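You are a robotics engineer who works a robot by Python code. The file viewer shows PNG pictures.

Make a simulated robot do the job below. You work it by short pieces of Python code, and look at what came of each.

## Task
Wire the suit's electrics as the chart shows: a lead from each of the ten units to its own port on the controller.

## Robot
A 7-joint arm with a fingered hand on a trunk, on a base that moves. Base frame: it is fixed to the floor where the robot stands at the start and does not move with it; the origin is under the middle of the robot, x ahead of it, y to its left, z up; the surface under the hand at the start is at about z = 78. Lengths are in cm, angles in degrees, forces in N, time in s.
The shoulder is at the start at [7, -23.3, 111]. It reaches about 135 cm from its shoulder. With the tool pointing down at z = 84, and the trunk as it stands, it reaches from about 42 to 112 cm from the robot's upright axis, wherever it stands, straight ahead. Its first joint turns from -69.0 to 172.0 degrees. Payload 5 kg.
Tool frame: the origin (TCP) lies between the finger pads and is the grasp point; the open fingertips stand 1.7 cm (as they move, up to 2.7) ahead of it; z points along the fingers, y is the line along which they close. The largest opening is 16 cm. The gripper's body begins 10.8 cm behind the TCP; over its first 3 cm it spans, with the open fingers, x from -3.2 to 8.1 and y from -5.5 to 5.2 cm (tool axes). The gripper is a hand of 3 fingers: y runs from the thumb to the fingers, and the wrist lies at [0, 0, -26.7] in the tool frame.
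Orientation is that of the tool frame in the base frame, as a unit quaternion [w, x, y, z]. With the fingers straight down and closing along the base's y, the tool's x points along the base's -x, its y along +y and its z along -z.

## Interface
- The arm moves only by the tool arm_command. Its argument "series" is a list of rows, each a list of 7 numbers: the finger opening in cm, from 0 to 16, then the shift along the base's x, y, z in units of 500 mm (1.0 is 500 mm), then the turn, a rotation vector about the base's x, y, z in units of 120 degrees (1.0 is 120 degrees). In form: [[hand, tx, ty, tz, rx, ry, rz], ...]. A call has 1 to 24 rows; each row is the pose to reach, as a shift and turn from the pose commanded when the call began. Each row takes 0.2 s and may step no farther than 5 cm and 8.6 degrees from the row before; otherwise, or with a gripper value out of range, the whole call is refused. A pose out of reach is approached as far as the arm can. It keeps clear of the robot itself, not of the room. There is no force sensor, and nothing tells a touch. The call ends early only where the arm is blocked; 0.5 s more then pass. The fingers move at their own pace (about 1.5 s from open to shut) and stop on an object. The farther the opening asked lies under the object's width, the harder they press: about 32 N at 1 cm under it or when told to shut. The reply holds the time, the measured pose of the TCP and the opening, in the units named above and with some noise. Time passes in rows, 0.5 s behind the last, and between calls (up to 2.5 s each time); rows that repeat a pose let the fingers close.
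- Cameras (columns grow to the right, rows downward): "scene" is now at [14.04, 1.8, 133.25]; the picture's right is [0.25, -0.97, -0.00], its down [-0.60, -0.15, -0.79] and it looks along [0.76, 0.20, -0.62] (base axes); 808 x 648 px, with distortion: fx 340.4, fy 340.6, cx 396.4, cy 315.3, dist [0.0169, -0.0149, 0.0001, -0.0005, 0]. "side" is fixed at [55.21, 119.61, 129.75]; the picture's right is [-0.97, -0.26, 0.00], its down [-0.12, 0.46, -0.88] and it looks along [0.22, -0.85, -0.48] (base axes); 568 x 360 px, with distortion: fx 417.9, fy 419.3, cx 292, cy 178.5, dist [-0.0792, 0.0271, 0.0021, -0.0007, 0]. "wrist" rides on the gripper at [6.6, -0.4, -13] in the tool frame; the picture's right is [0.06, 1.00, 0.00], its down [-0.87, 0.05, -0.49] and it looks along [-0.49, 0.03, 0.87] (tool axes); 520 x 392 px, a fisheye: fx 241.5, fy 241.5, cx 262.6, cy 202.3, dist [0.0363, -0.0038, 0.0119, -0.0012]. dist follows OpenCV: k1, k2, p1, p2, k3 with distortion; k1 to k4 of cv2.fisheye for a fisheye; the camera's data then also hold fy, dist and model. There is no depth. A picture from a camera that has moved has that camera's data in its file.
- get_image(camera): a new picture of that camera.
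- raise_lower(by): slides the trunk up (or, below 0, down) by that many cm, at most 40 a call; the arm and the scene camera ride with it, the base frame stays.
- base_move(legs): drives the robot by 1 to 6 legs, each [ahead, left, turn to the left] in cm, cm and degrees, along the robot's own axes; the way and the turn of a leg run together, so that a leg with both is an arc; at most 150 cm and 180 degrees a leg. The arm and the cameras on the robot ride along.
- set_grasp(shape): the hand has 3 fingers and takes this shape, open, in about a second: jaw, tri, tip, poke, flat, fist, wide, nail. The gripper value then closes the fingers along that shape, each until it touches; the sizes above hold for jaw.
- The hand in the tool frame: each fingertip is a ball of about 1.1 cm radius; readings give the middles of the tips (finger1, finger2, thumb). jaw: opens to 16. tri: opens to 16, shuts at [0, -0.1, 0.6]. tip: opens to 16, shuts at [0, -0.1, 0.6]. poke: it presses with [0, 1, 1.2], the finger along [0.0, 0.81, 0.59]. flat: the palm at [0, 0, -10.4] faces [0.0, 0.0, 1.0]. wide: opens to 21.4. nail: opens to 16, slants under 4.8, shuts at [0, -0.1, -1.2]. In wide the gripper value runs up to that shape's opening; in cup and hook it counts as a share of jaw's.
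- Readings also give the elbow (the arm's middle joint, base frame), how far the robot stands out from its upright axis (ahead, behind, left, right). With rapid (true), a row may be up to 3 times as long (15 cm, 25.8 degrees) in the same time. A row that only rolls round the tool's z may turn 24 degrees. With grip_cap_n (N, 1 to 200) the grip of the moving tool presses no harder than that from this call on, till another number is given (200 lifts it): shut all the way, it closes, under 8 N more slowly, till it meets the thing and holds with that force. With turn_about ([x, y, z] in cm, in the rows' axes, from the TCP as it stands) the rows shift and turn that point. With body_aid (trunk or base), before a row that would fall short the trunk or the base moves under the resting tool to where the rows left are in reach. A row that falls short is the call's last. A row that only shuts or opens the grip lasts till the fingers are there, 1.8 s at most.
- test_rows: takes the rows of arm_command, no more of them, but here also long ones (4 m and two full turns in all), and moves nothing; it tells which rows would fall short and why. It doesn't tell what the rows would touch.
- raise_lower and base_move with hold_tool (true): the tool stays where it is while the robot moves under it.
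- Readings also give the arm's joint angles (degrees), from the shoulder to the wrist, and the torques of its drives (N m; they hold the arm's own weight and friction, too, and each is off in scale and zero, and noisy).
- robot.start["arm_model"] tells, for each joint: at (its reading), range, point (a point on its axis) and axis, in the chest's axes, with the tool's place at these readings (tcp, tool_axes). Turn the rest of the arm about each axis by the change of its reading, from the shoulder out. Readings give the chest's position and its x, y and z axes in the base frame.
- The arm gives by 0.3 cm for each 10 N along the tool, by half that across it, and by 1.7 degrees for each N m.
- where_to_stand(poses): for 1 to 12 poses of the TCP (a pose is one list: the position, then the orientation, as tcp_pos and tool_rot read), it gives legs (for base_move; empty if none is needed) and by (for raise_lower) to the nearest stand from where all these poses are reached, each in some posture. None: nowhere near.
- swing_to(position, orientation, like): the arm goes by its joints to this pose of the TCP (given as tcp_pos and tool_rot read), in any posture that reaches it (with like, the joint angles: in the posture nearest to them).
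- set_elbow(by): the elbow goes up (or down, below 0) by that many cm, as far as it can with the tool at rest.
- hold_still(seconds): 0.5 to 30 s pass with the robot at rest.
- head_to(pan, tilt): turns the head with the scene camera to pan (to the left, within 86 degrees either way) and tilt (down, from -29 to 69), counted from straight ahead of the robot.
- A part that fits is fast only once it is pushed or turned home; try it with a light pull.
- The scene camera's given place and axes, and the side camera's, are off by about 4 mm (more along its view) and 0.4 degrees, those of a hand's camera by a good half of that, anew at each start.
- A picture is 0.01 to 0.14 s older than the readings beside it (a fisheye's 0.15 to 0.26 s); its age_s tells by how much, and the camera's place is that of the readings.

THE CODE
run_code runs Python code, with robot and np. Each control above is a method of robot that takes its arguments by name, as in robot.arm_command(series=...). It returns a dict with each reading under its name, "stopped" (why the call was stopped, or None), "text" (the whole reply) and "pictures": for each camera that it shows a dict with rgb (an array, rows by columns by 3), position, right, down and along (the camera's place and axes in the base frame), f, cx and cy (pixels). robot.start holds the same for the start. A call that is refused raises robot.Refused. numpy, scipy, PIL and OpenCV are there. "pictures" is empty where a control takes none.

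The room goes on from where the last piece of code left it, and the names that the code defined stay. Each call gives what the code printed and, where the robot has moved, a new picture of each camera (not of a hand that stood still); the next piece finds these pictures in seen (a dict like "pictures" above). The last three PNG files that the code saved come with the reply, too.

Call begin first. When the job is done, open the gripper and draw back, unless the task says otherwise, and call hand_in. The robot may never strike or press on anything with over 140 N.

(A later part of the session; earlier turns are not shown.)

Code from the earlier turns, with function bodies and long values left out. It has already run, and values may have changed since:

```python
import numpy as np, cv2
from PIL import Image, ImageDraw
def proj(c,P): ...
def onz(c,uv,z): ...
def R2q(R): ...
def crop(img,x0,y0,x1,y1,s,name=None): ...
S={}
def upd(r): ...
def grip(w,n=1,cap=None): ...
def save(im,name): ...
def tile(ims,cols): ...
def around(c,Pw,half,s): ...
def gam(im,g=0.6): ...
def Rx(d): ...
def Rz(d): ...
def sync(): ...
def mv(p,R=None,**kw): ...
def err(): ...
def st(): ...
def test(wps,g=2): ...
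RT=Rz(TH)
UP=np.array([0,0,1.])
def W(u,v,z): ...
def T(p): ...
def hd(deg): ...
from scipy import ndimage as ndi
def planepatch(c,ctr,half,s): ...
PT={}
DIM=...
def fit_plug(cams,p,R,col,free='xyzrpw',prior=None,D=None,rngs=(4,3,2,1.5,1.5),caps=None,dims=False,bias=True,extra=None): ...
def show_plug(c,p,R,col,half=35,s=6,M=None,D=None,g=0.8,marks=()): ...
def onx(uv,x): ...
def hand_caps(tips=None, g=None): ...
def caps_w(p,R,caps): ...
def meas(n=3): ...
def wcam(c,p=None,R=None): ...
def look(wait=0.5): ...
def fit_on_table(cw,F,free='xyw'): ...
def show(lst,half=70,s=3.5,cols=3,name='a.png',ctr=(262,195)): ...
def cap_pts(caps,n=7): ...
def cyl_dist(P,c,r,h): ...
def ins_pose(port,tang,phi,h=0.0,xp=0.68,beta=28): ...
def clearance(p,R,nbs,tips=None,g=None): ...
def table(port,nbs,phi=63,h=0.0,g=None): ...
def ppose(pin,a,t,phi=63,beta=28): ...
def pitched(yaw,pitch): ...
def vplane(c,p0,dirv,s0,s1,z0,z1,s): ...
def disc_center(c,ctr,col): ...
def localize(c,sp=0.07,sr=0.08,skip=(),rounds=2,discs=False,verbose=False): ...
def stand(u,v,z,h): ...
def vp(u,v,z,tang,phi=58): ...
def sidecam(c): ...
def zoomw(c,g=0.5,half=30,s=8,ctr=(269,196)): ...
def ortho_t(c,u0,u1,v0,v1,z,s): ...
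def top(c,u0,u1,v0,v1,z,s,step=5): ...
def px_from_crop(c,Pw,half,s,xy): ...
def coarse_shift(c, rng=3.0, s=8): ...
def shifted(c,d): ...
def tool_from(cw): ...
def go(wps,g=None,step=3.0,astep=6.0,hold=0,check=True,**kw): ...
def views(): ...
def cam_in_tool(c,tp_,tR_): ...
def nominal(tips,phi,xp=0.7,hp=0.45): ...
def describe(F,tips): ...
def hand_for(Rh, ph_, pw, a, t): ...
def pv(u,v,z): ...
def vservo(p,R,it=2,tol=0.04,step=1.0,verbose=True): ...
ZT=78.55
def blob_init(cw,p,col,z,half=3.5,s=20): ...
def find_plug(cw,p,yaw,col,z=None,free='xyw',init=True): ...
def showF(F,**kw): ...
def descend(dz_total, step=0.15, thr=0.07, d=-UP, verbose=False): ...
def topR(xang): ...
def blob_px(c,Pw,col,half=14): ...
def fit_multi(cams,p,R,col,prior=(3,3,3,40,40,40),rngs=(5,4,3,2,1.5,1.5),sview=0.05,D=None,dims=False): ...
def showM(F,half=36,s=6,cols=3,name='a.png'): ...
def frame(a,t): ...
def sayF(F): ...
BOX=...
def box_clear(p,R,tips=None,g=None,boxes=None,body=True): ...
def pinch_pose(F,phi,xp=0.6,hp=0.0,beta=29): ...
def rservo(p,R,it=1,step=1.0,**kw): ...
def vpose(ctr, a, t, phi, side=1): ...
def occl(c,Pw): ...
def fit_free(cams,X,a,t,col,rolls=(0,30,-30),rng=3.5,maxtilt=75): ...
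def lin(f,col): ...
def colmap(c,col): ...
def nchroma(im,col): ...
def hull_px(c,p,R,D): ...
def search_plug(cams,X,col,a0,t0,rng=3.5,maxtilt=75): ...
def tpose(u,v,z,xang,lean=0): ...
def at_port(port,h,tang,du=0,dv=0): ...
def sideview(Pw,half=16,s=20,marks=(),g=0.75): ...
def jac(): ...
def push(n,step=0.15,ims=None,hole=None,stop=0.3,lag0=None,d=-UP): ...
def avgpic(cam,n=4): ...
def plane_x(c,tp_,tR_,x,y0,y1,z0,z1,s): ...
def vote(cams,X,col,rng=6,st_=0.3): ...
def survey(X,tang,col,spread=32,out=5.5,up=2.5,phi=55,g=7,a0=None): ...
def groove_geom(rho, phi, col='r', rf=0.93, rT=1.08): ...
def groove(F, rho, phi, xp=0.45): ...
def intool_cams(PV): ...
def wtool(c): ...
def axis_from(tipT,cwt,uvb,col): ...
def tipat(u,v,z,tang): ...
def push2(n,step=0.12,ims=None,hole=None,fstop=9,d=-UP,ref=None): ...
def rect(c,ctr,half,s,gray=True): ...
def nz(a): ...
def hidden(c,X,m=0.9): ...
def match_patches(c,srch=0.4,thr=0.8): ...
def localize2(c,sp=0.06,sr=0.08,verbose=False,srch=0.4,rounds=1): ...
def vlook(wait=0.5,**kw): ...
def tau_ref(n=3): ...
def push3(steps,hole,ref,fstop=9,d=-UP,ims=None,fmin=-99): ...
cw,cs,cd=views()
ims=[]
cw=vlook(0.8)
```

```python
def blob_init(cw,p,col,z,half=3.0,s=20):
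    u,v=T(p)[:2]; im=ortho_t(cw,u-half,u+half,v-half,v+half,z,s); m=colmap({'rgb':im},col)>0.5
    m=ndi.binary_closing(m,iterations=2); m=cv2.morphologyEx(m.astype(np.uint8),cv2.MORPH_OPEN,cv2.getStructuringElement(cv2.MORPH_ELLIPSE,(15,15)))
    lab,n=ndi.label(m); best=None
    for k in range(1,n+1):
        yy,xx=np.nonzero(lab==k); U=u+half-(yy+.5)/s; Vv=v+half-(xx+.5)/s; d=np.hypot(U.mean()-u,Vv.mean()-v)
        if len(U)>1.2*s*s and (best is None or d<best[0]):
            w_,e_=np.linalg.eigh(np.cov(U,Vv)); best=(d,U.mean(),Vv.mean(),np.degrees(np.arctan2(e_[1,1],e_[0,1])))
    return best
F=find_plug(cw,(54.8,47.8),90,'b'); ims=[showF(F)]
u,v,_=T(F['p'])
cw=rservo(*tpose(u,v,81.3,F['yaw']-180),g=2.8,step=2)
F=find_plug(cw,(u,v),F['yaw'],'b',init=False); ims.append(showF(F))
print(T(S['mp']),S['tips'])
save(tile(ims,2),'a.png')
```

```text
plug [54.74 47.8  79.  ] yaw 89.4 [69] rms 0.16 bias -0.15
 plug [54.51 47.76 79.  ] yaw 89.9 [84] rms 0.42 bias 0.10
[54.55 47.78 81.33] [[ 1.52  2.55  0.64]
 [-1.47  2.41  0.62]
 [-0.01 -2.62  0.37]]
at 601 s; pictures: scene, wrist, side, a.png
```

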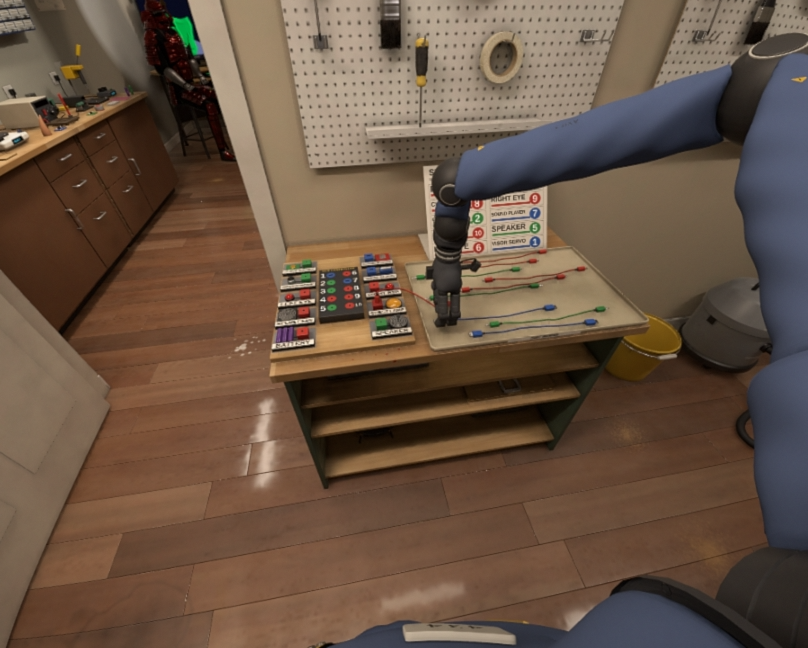

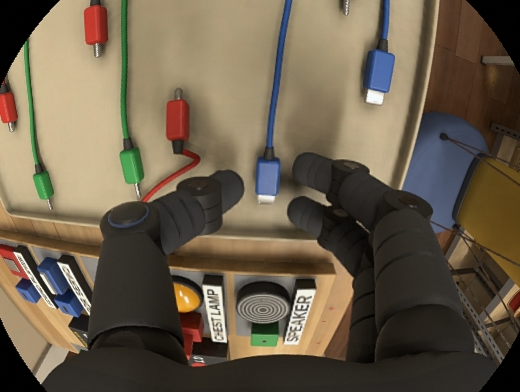

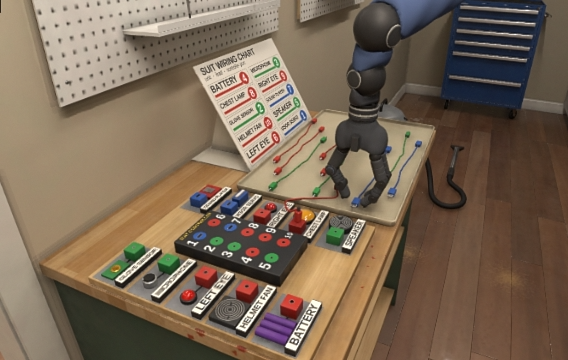

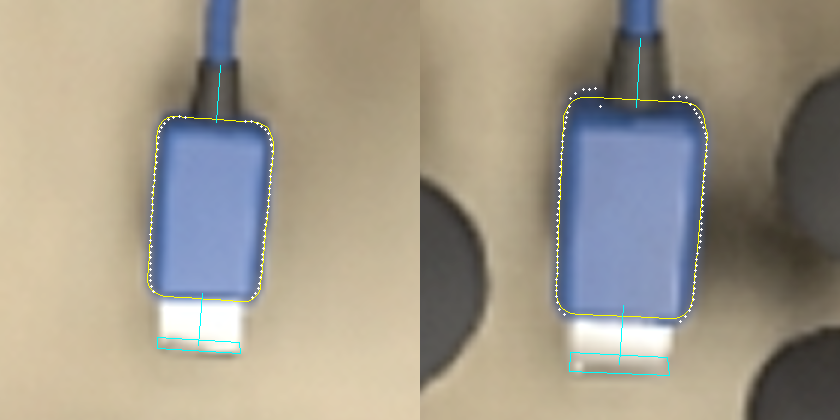

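```python
u,v,_=T(F['p'])
cw=rservo(*tpose(u,v,80.55,F['yaw']-180),g=2.6)
print(descend(0.6,step=0.12,verbose=True))
grip(1.9,1,cap=5); grip(1.5); grip(0.5,2); cw=look(); print(S['tips'],S['r']['grip_width']); ims=[zoomw(cw,ctr=(268,190),half=45,s=5)]
mv(S['cp']+UP*2.4,step=0.8); cw=look(); print(S['tips'],S['r']['grip_width']); ims.append(zoomw(cw,ctr=(268,190),half=45,s=5))
save(tile(ims,2),'a.png')
```

```text
0.12 lag 0.01 [False False False] [47.  -7.2 20.1 -4.2] z 80.49
   0.24 lag -0.03 [False  True False] [47.  -8.4 19.9 -3.2] z 80.34
True
[[ 1.53  1.68  0.58]
 [-1.5   1.54  0.59]
 [-0.01 -1.86  0.51]] 1.21
[[ 1.53  1.68  0.58]
 [-1.5   1.54  0.59]
 [-0.01 -1.86  0.51]] 1.21
at 611 s; pictures: scene, wrist, side, a.png
```

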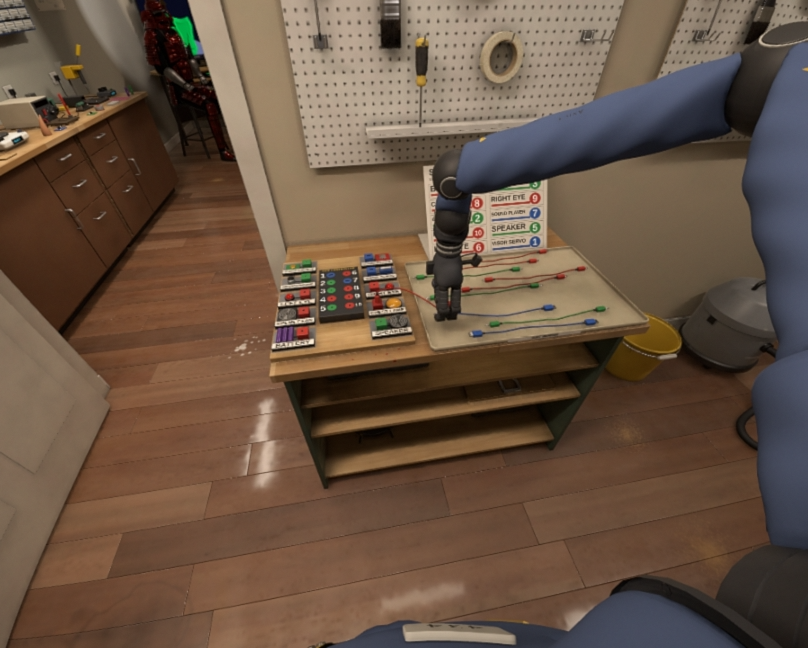

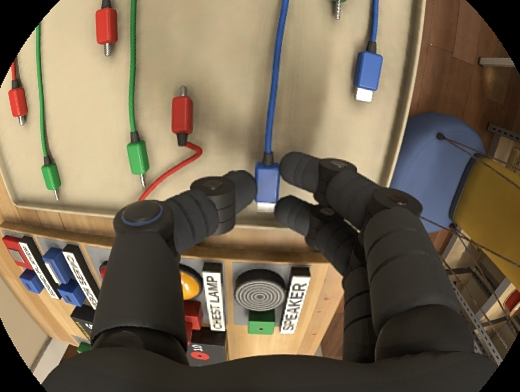

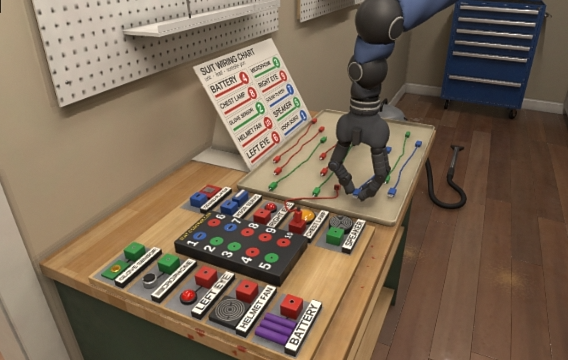

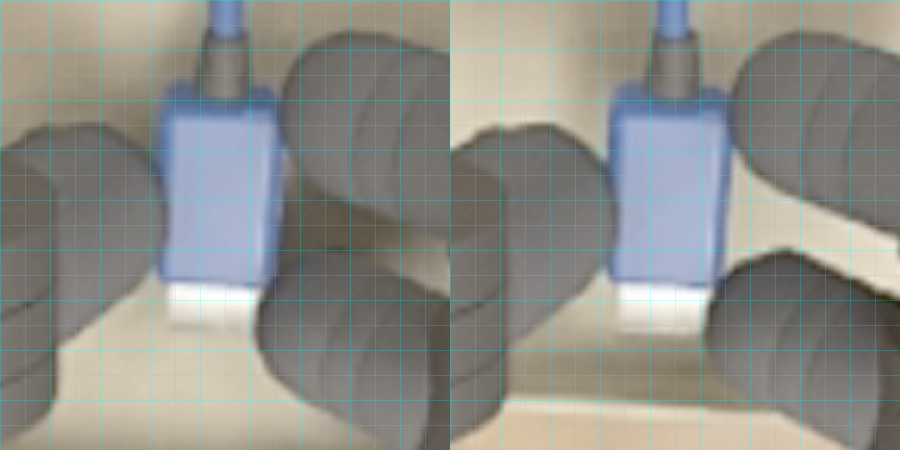

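```python
go([tpose(54.5,45,88,-90),tpose(54.5,39,97,-90),tpose(54.5,30,104,-90),tpose(54.5,24,108,-90),tpose(54.5,22,113,-90)],step=2.0)
go([tpose(43.5,32,113,-115)],step=1.5)
upd(robot.hold_still(seconds=1.5))
cw,cs,cd=views(); print(S['tips'])
X,s=vote([cw,cs,cd],W(42,29,86),'b',rng=7); print(T(X),s)
save(tile([around(cs,X,25,8),around(cd,X,25,8),around(cw,X,25,8)],3),'a.png')
```

```text
[[ 1.53  1.68  0.58]
 [-1.5   1.54  0.59]
 [-0.01 -1.86  0.51]]
[41.62 25.19 84.4 ] -0.8077535107731819
at 622 s; pictures: scene, wrist, side, a.png
```

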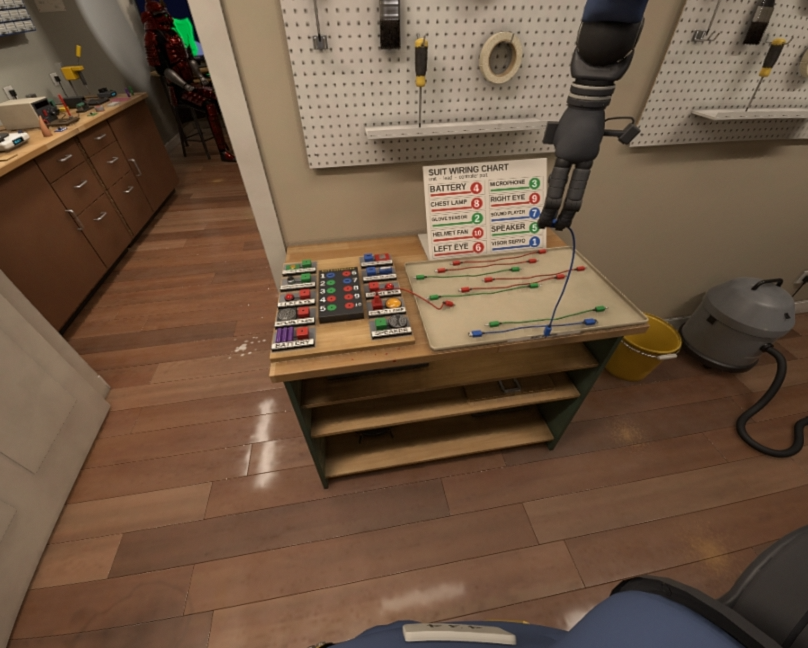

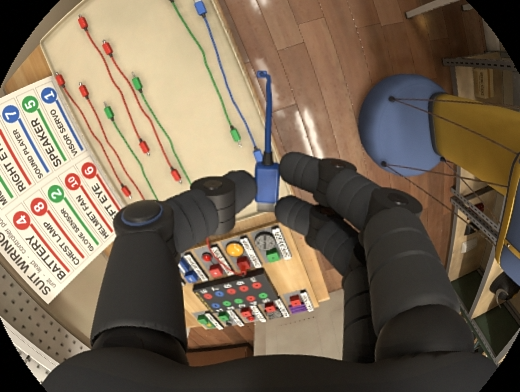

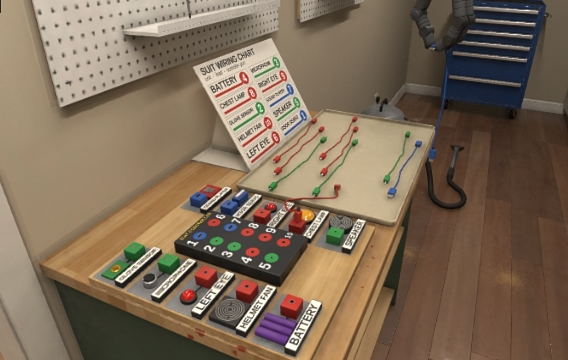

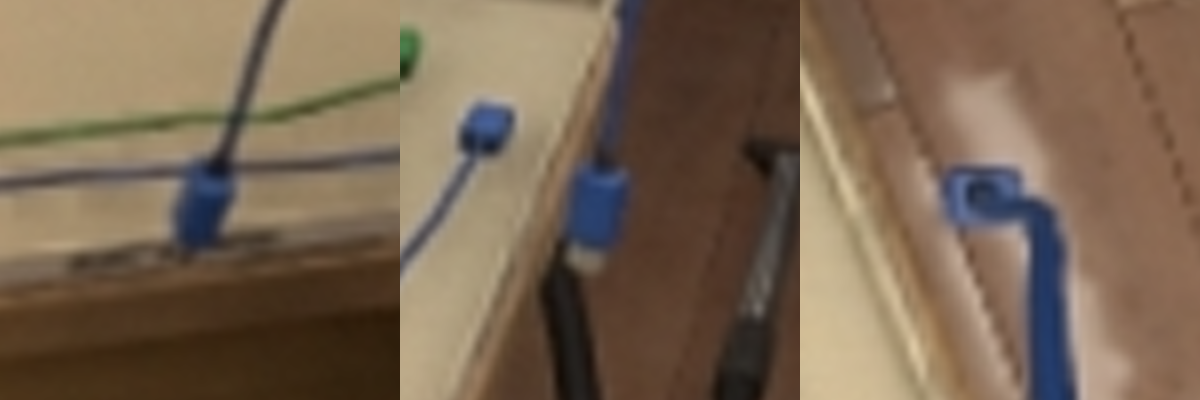

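```python
mv(*tpose(43.5,32,101.5,-115),step=1.5)
E=np.array([44.3,26.3,79.7]); dr=np.array([np.sin(np.radians(28)),np.cos(np.radians(28)),0])
def arc(e,r): return E+dr*r*np.cos(np.radians(e))+UP*(r*np.sin(np.radians(e)))
ims=[]
X=W(42,25.5,73)
for es in ([(70,22.6),(58,22.8),(46,23.0)],[(34,23.3),(22,23.6),(12,23.9)]):
    go([tpose(*arc(e,r),-118) for e,r in es],step=1.0)
    cw,cs,cd=views(); X,s=vote([cs,cd],X,'b',rng=6); print(T(X),s,S['tips'][:,1]); ims+=[around(cs,X,40,5),around(cd,X,40,5)]
save(tile(ims,4),'a.png')
```

```text
[43.08 29.94 69.1 ] -0.3581727668642998 [ 1.68  1.54 -1.86]
[42.34 34.38 64.6 ] -0.21391300112009048 [ 1.68  1.54 -1.86]
at 633 s; pictures: scene, wrist, side, a.png
```

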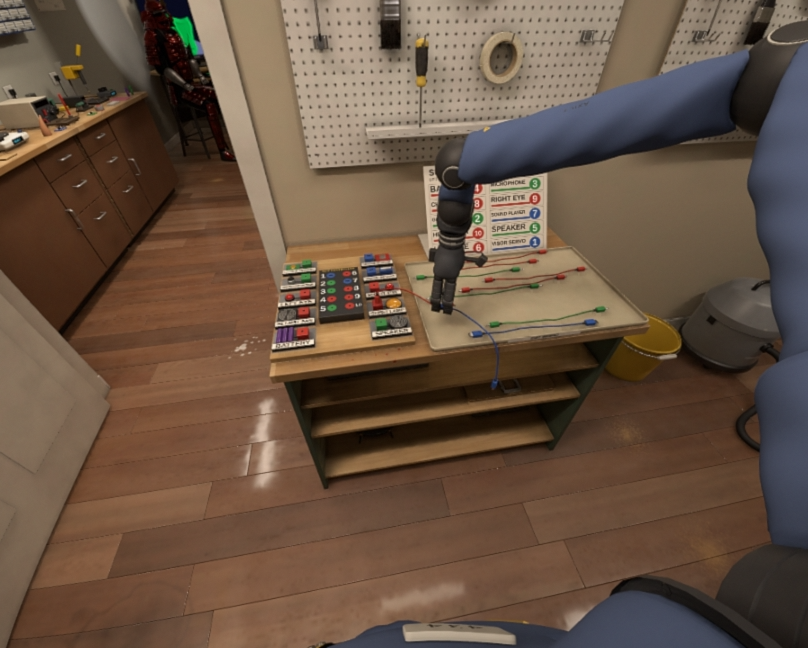

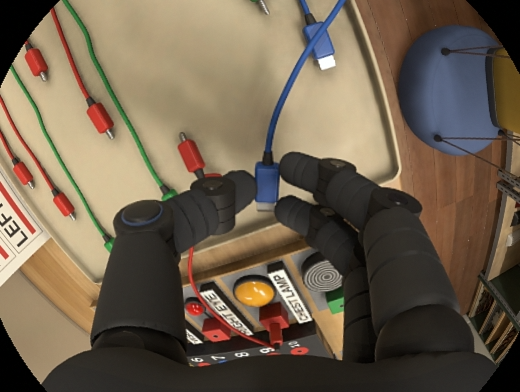

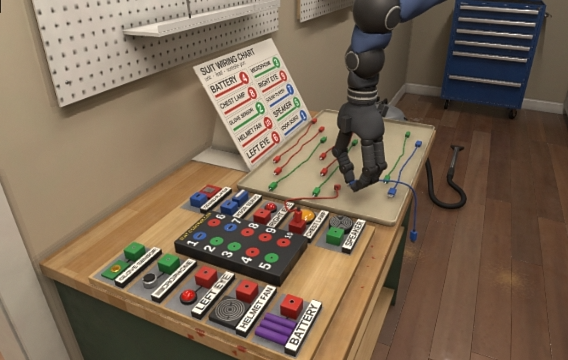

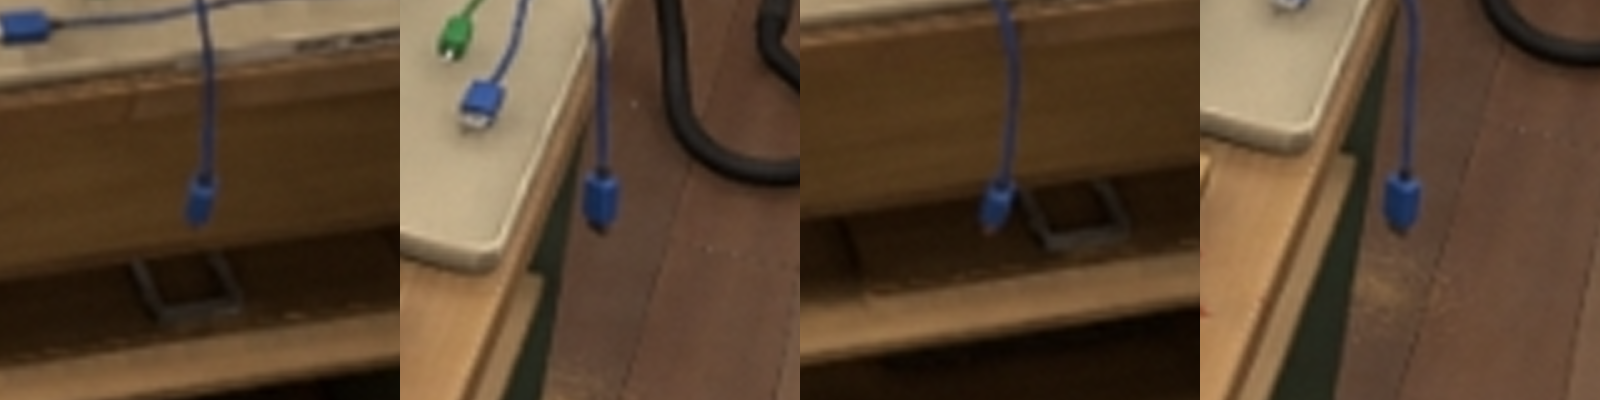

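```python
go([tpose(56.5,48,83,-128),tpose(56.5,48,80.5,-130)],step=1.0)
cw,cs,cd=views(); X,s=vote([cs,cd],X,'b',rng=4); print(T(X),s,S['tips'][:,1])
a=crop(gam(cs['rgb'],0.7),260,320,560,500,3); b=crop(gam(cd['rgb'],0.7),330,160,460,360,3)
def lines(im,c,x0,y0,s,L):
    d=ImageDraw.Draw(im)
    for P,Q,col in L:
        pts=(proj(c,[W(*(np.array(P)+(np.array(Q)-np.array(P))*f)) for f in np.linspace(0,1,12)])-[x0,y0]+.5)*s; d.line([tuple(p) for p in pts],fill=col)
L=[((44.2,92,78),(44.2,0,78),(0,255,255)),((44.2,92,75.3),(44.2,0,75.3),(0,255,255)),((47,87,60),(47,0,60),(255,0,255)),((47,87,50),(47,0,50),(255,255,0)),((47,87,76),(47,87,0),(0,255,0))]
lines(a,cs,260,320,3,L); lines(b,cd,330,160,3,L); save(tile([a,b],2),'a.png')
```

```text
[41.76 35.4  65.1 ] -0.2267593890428543 [ 1.68  1.54 -1.86]
at 636 s; pictures: scene, wrist, side, a.png
```

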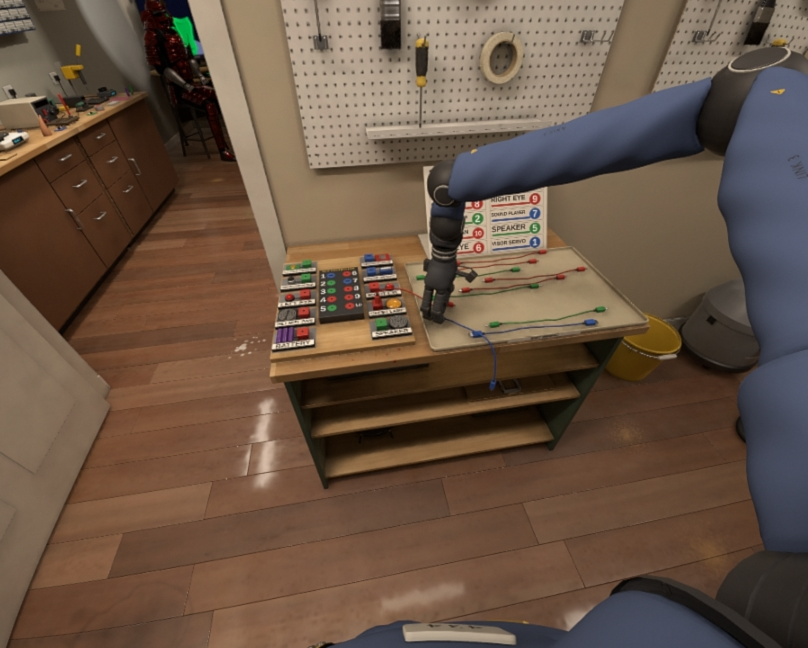

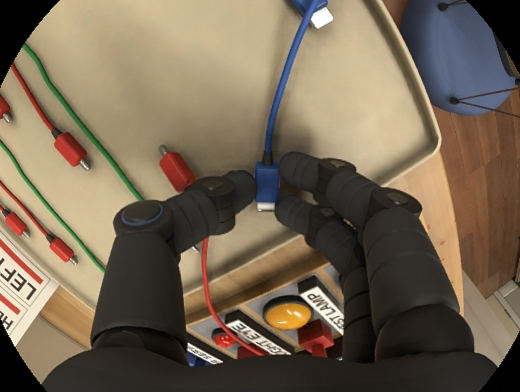

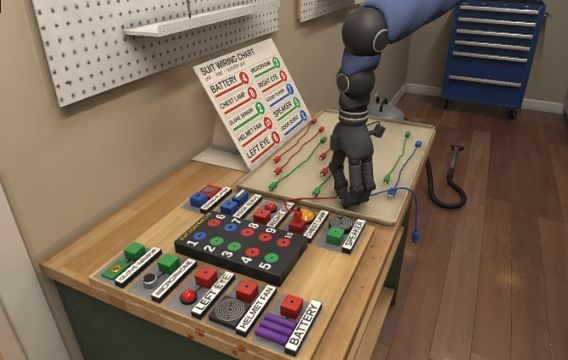

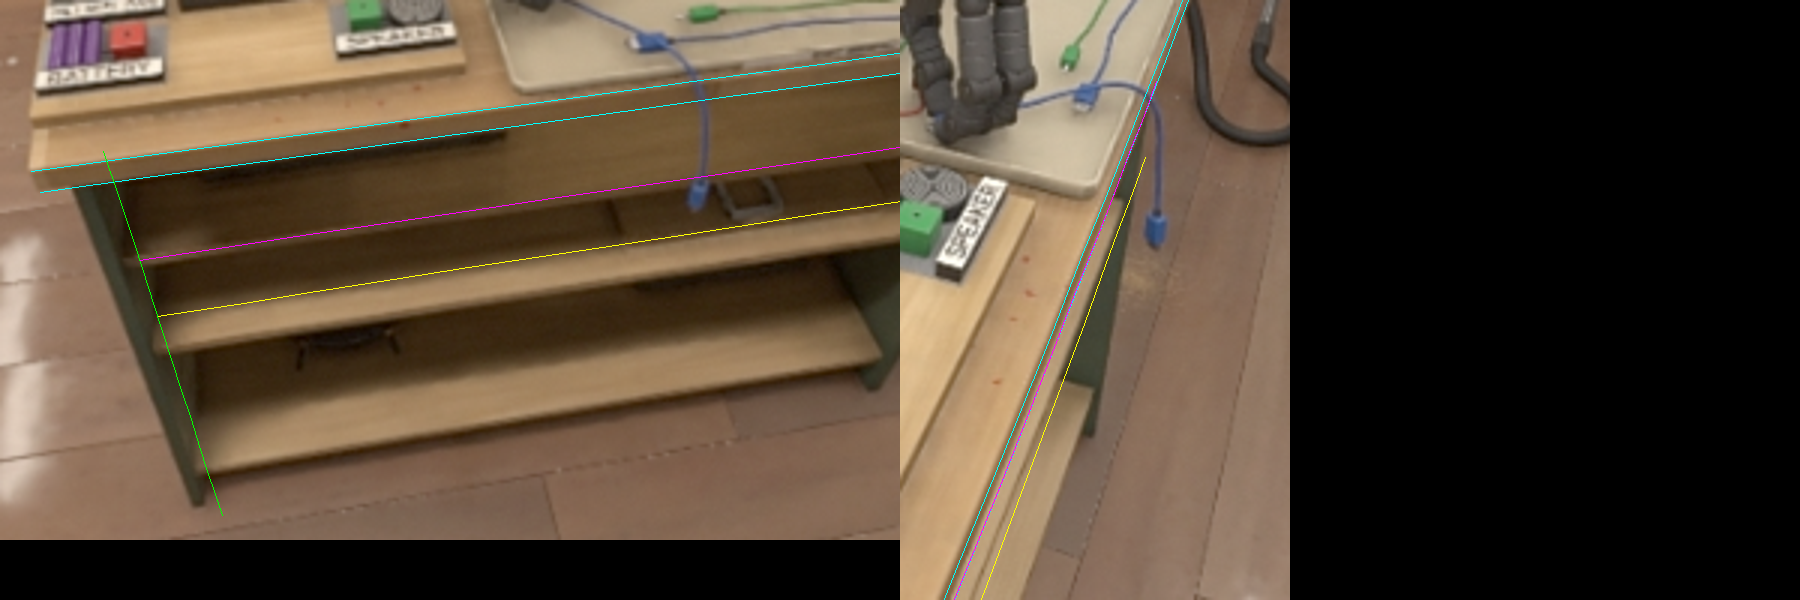

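```python
mv(S['cp']-UP*0.1); grip(1.9,2); upd(robot.hold_still(seconds=1.5)); cw=look(); ims=[zoomw(cw,ctr=(268,190),half=45,s=4)]
grip(2.8); mv(S['cp']+UP*7,step=1.5); upd(robot.hold_still(seconds=2))
cw,cs,cd=views(); X,s=vote([cs,cd],X,'b',rng=4); print(T(X),s)
BOX['shelves']=(49.5,100,-5,88,0,60)
for tg in (180,165,150,135,120):
    p,R=vpose(X+UP*0.45,-UP,hd(tg),68); print(tg,box_clear(p,R,g=2.4,boxes=['table','tray','shelves']),test([(W(32,38,90),R),(p+hd(tg)*5,R),(p,R)])[:150])
save(tile(ims+[around(cs,X,20,9),around(cd,X,20,9)],3),'a.png')
```

```text
[38.48 30.79 61.1 ] -5.991464614868164
180 {'table': 7.62, 'tray': 8.69, 'shelves': 8.83} every row is in reach
fingertips at the last pose, as now bent (base frame): [[42.1, 26.7, 60.9], [44.9, 26.2, 62.0], [42.6, 21.4, 61.6]]
165 {'table': 6.62, 'tray': 8.01, 'shelves': 8.36} would fall short: row 1 (row 1: joint 4 at its end (1 is at the shoulder); short by 0.5 cm and 1.0 degrees; another posture of the arm reaches the las
150 {'table': 5.57, 'tray': 7.03, 'shelves': 8.02} every row is in reach
fingertips at the last pose, as now bent (base frame): [[43.5, 26.8, 60.9], [45.7, 25.0, 62.0], [41.3, 22.0, 61.6]]
135 {'table': 4.5, 'tray': 5.84, 'shelves': 7.47} every row is in reach
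fingertips at the last pose, as now bent (base frame): [[44.2, 26.6, 60.9], [45.8, 24.3, 62.0], [40.8, 22.5, 61.6]]
120 {'table': 3.22, 'tray': 4.53, 'shelves': 7.03} every row is in reach
fingertips at the last pose, as now bent (base frame): [[44.8, 26.2, 60.9], [45.8, 23.6, 62.0], [40.5, 23.2, 61.6]]
at 645 s; pictures: scene, wrist, side, a.png
```

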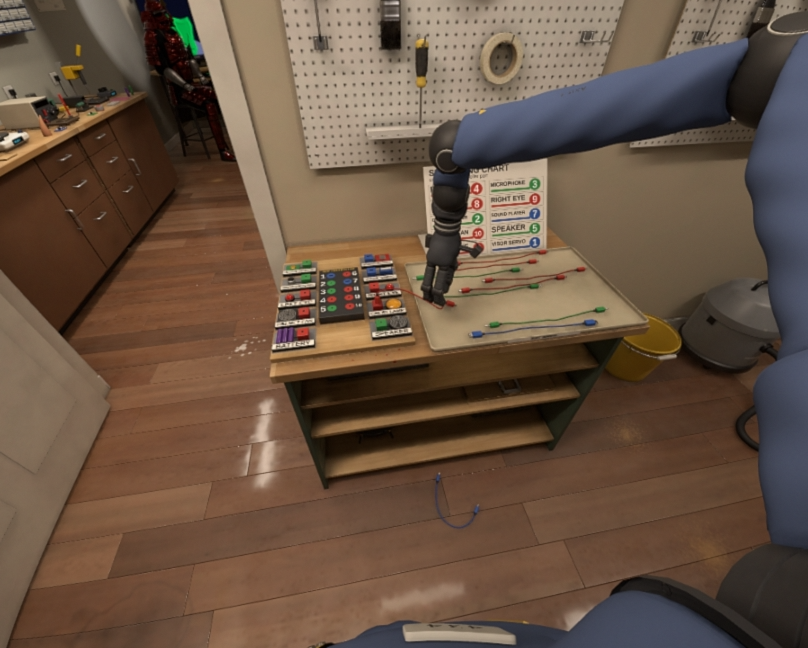

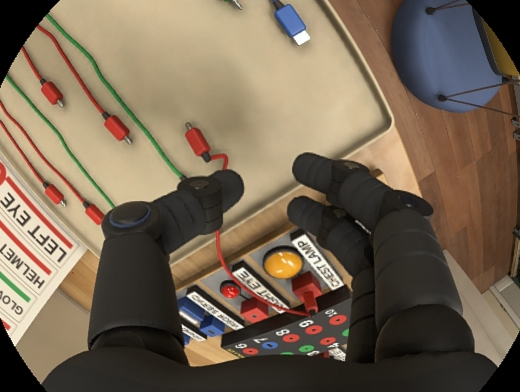

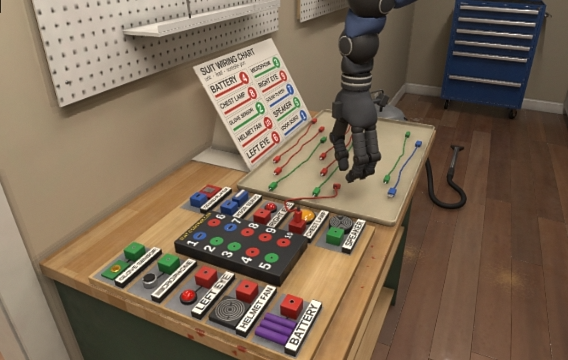

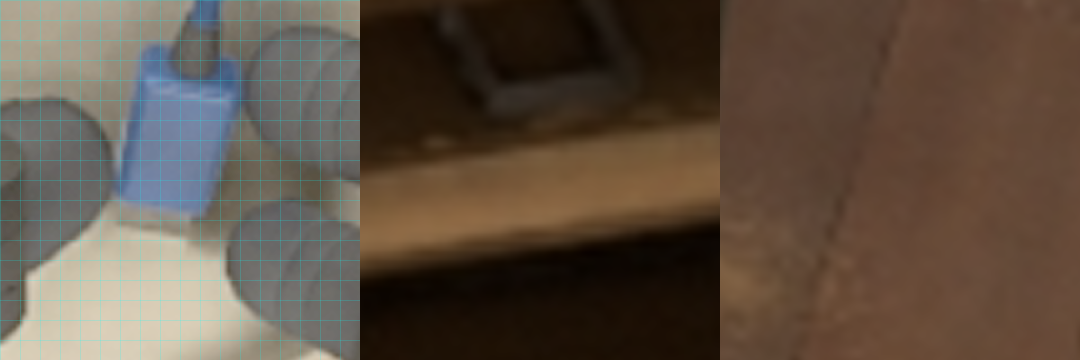

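```python
im=crop(cs['rgb'],410,455,510,545,9); save(im,'a.png')
for uv in [(439,477),(477,510)]:
    P=onz(cs,uv,0.45)[0]; print(T(P))
    for xa in (180,-90,0):
        p,R=tpose(*T(P)[:2],1.8,xa); print(robot.where_to_stand(poses=[list(map(float,p))+R2q(R)])['text'][:250])
print(S['r']['text'])
```

```text
[44.99 44.28  0.45]
legs: []
by: -40.0
legs: []
by: -40.0
legs: []
by: -40.0
[30.67 33.24  0.45]
legs: []
by: -30.0
legs: []
by: -30.0
legs: []
by: -30.0
time: 644.6
tcp_pos: [63.48, 38.11, 87.37]
tool_rot: [0.0, -0.348, 0.937, 0.0]
grip_width: 2.72
shape: jaw
fingertips: [[1.5, 2.44, 0.64], [-1.49, 2.51, 0.67], [0.02, -2.6, 0.47]]
joint angles: [112.7, 35.4, -122.6, 98.8, -68.6, 15.0, 10.9]
joint torques: [47.15, -9.11, 20.44, -4.81, 0.14, -0.06, 0.09]
elbow: [30.74, 14.05, 137.73]
trunk travel left (down, up): [-60.0, 34.0]
robot x, y, heading: [-12.05, 75.25, -9.4]
stands out: [87.3, 28.0, 28.0, 63.8]
chest position: [-11.17, 74.4, 121.07]
chest axes: [[0.9867, -0.1626, -0.0049], [0.1626, 0.9867, 0.0039], [0.0042, -0.0046, 1.0]]
head pan, tilt: [-10.0, 42.1]
at 645 s; pictures: scene, wrist, side, a.png
```

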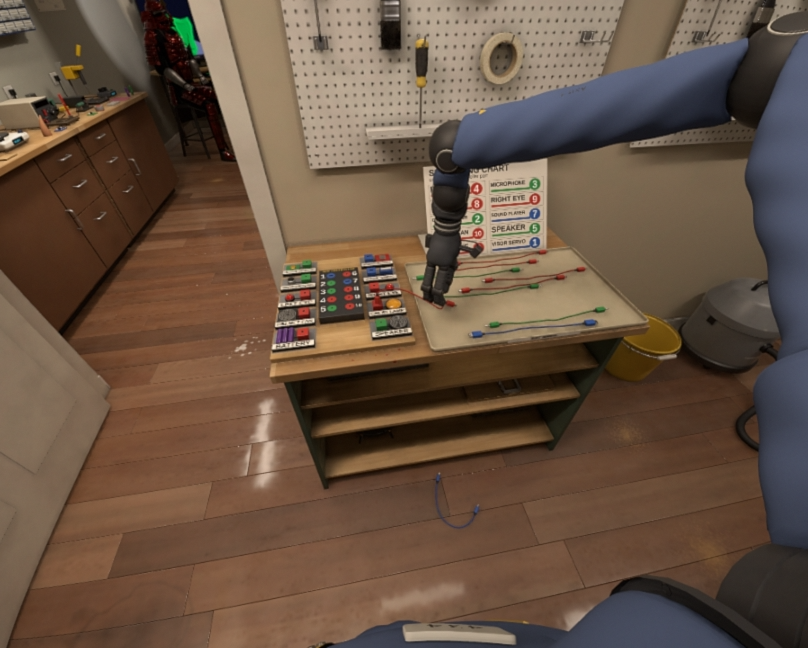

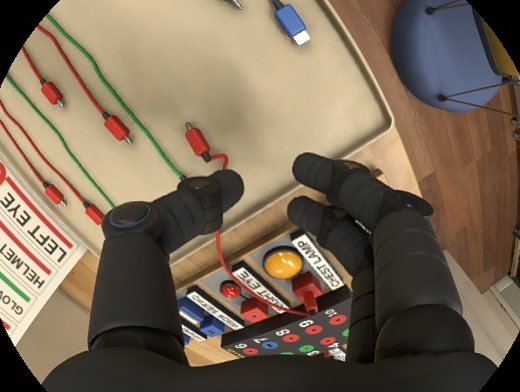

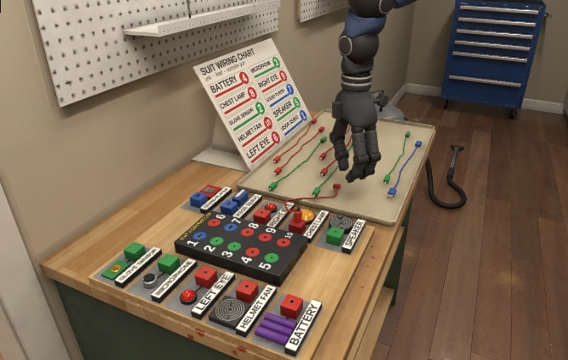

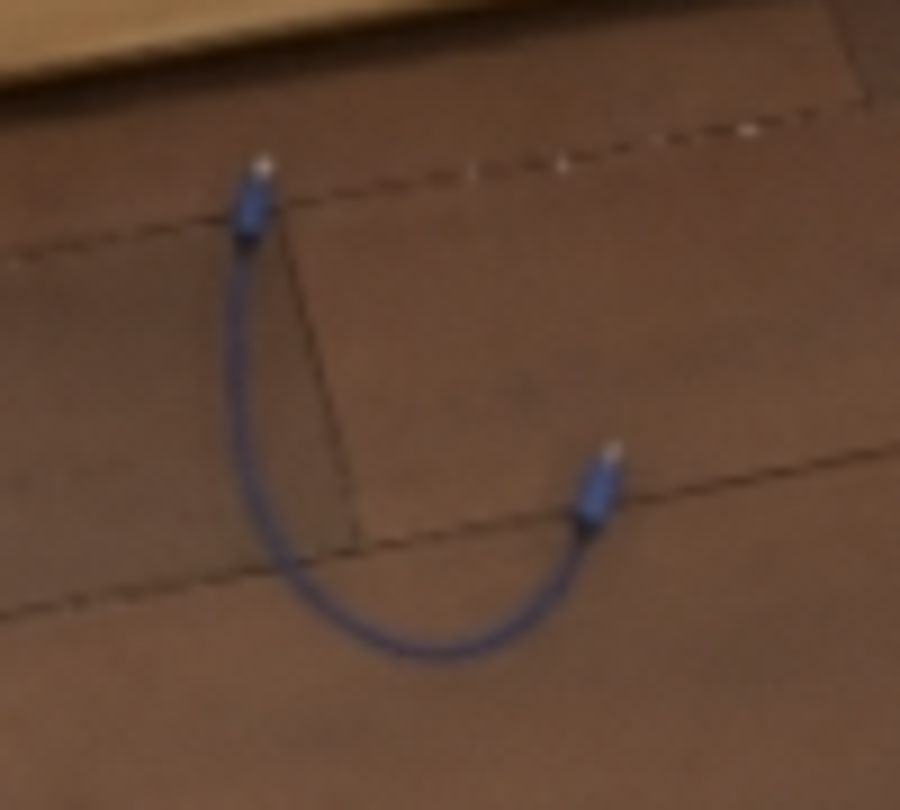

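```python
go([tpose(54,42,92,-150),tpose(36,30,88,165),tpose(32,31,70,160),tpose(29,33,55,160)],g=5)
r=upd(robot.raise_lower(by=-30)); sync(); print(T(S['p']),r['stands out'],T(np.array(r['elbow'])))
r=upd(robot.head_to(pan=-25,tilt=55)); sync()
r=upd(robot.raise_lower(by=-12)); sync(); print(T(S['p']),r['stands out'],T(np.array(r['elbow'])))
S['off']=np.zeros(3)
cw=look(); save(top(cw,20,48,24,50,0.5,30),'a.png')
```

```text
[28.94 33.09 24.97] [63.2, 28.0, 28.0, 80.7] [13.18  1.67 85.19]
[28.85 33.23 12.95] [63.2, 28.0, 28.0, 80.6] [13.11  1.67 72.84]
at 659 s; pictures: scene, wrist, side, a.png
```

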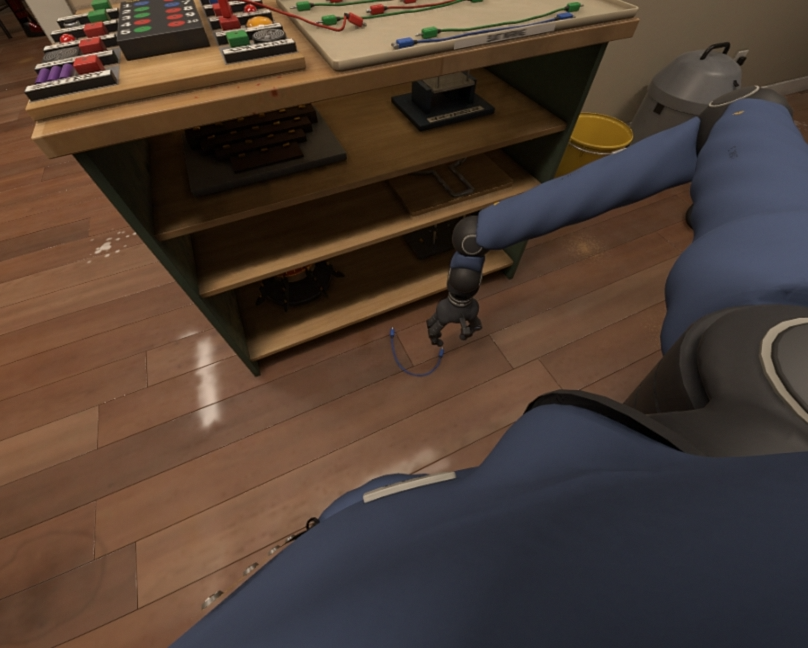

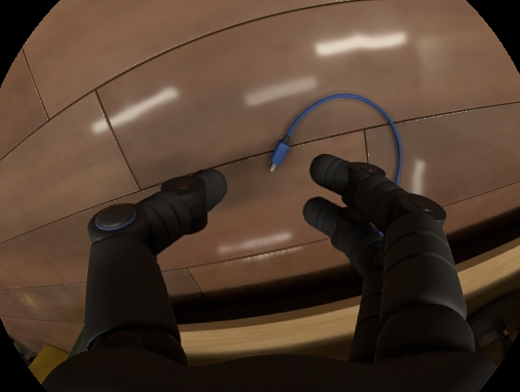

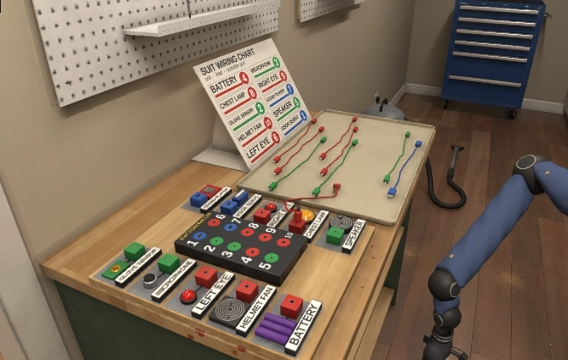

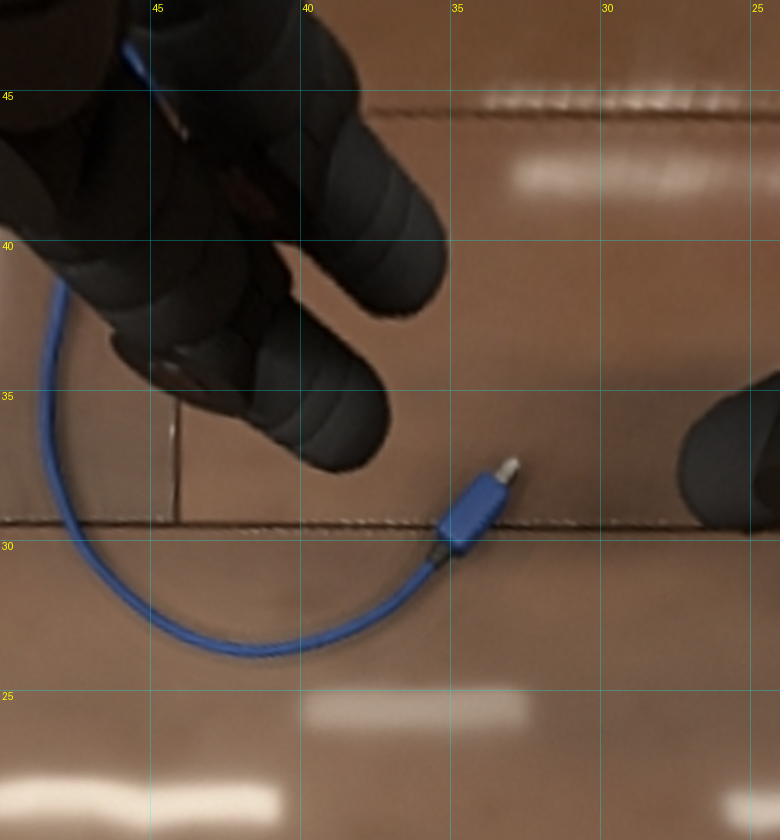

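```python
def find_edge_on(cw,uv,yaw,z):
    cp_=caps_w(cw['tp'],cw['tR'],hand_caps(cw['tips']))
    F=fit_plug([cw],W(uv[0],uv[1],z),RT@Rz(yaw)@Rx(90),'b',free='xzp',caps=[cp_],rngs=(4,3,2,1.5,1.5))
    F['yaw']=float(np.degrees(np.arctan2(*T(F['R'][:,0])[1::-1]))); F['cam']=cw
    print(' plug',T(F['p']),'yaw %.1f'%F['yaw'],F['n'],'rms %.2f bias %.2f'%(F['rms'],F['bias'])); return F
F=find_edge_on(cw,(30.9,34.3),-38,0.8); ims=[showF(F)]
u,v,_=T(F['p']); cw=rservo(*tpose(u,v,6,F['yaw']+180),g=3,step=2)
F=find_edge_on(cw,(u,v),F['yaw'],0.8); ims.append(showF(F))
u,v,_=T(F['p']); cw=rservo(*tpose(u,v,3.0,F['yaw']+180),g=2.4,step=1)
F=find_edge_on(cw,(u,v),F['yaw'],0.8); ims.append(showF(F)); save(tile(ims,3),'a.png'); st()
```

```text
plug [30.8  34.23  0.8 ] yaw -41.4 [41] rms 0.30 bias 0.92
 plug [30.69 34.01  0.8 ] yaw -41.4 [21] rms 0.14 bias -0.00
 plug [30.7  34.03  0.8 ] yaw -41.1 [32] rms 0.23 bias 0.00
t 665.1 p [35.88 28.66  2.98] err [0.24 0.01 0.04] [ 0.05  0.1  -0.15] q [  72.3   55.1 -120.4  106.   -48.2  -21.3   87.4] g 2.22
at 665 s; pictures: scene, wrist, side, a.png
```

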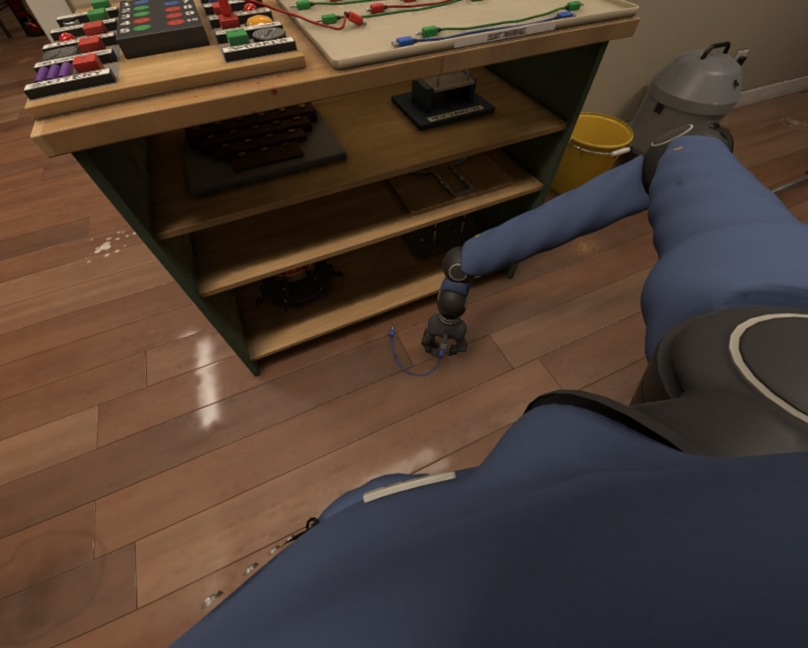

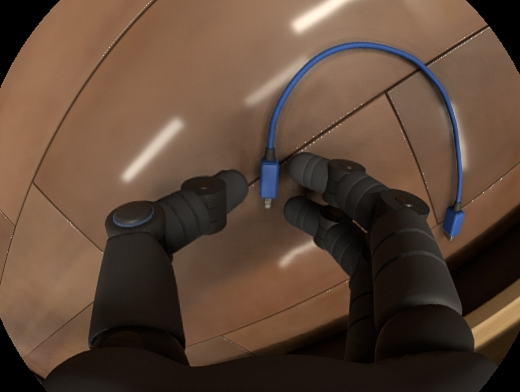

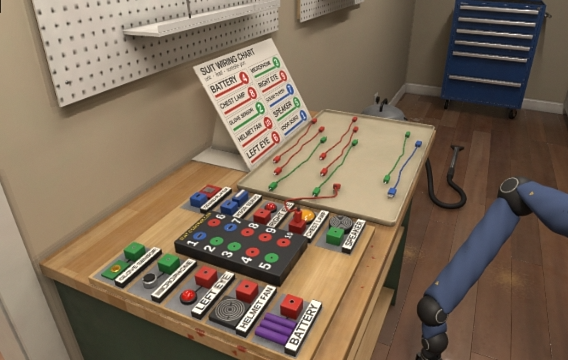

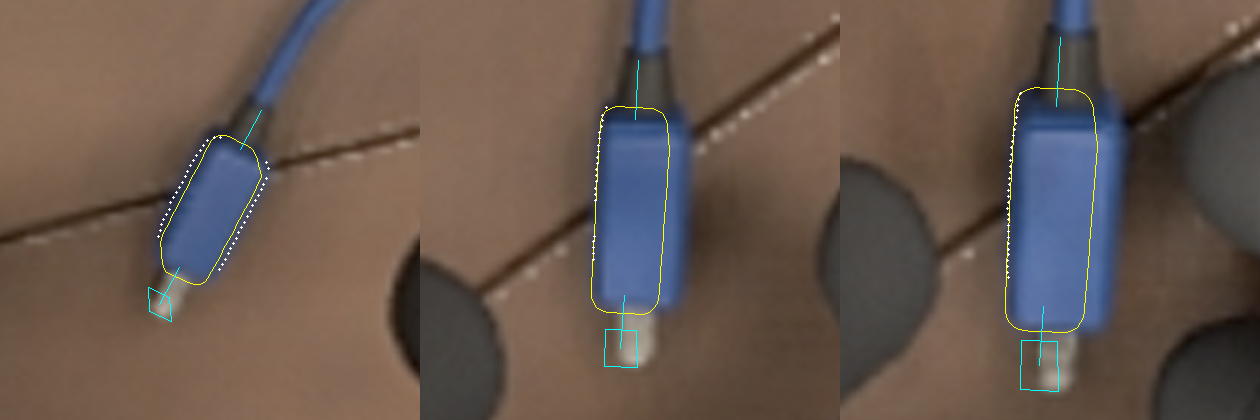

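```python
D=dict(DIM['b']); D['h']=1.15
cp_=caps_w(cw['tp'],cw['tR'],hand_caps(cw['tips']))
F=fit_plug([cw],F['p']+S['mR'][:,1]*0.15,F['R'],'b',free='xzpr',caps=[cp_],rngs=(3,3,2,1.5,1.5),D=D,dims=True); print(F['D'],T(F['p']),T(F['R'].T),F['rms'],F['n'])
ims=[show_plug(cw,F['p'],F['R'],'b',M=F['M'][0],D=F['D'])]
u,v,_=T(F['p']); yaw=float(np.degrees(np.arctan2(*T(F['R'][:,0])[1::-1])))
cw=rservo(*tpose(u,v,2.1,yaw+180),g=2.4,step=1)
print(descend(0.35,step=0.15,verbose=True))
grip(1.6,1,cap=6); grip(1.1); grip(0.2,2); cw=look(); print(S['tips'],S['r']['grip_width']); ims.append(zoomw(cw,ctr=(268,190),half=42,s=5))
mv(S['cp']+UP*2.4,step=0.8); cw=look(); print(S['tips'],S['r']['grip_width']); ims.append(zoomw(cw,ctr=(268,190),half=42,s=5))
save(tile(ims,3),'a.png')
```

```text
{'L': np.float64(1.7516712180763727), 'w': np.float64(1.7445480783538596), 'h': np.float64(1.1860096973704624), 'rad': 0.24, 'tip': 0.8, 'tw': 1.2, 'th': 0.45} [30.48 34.41  0.8 ] [[ 0.74 -0.67  0.  ]
 [ 0.    0.    1.  ]
 [-0.67 -0.74  0.  ]] 0.1446761888066607 [55]
   0.15 lag -0.07 [False False False] [32.1  7.  16.6  6.1] z 1.95
   0.30 lag 0.00 [False False False] [32.   8.6 14.8  6.6] z 1.87
   0.45 lag 0.07 [ True  True False] [30.5  8.9 14.   3.9] z 1.79
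True
[[ 1.49  1.59  0.5 ]
 [-1.5   1.47  0.55]
 [-0.02 -1.63  0.29]] 1.49
[[ 1.56  1.6   0.65]
 [-1.46  1.35  0.52]
 [-0.06 -1.58  0.39]] 1.25
at 675 s; pictures: scene, wrist, side, a.png
```

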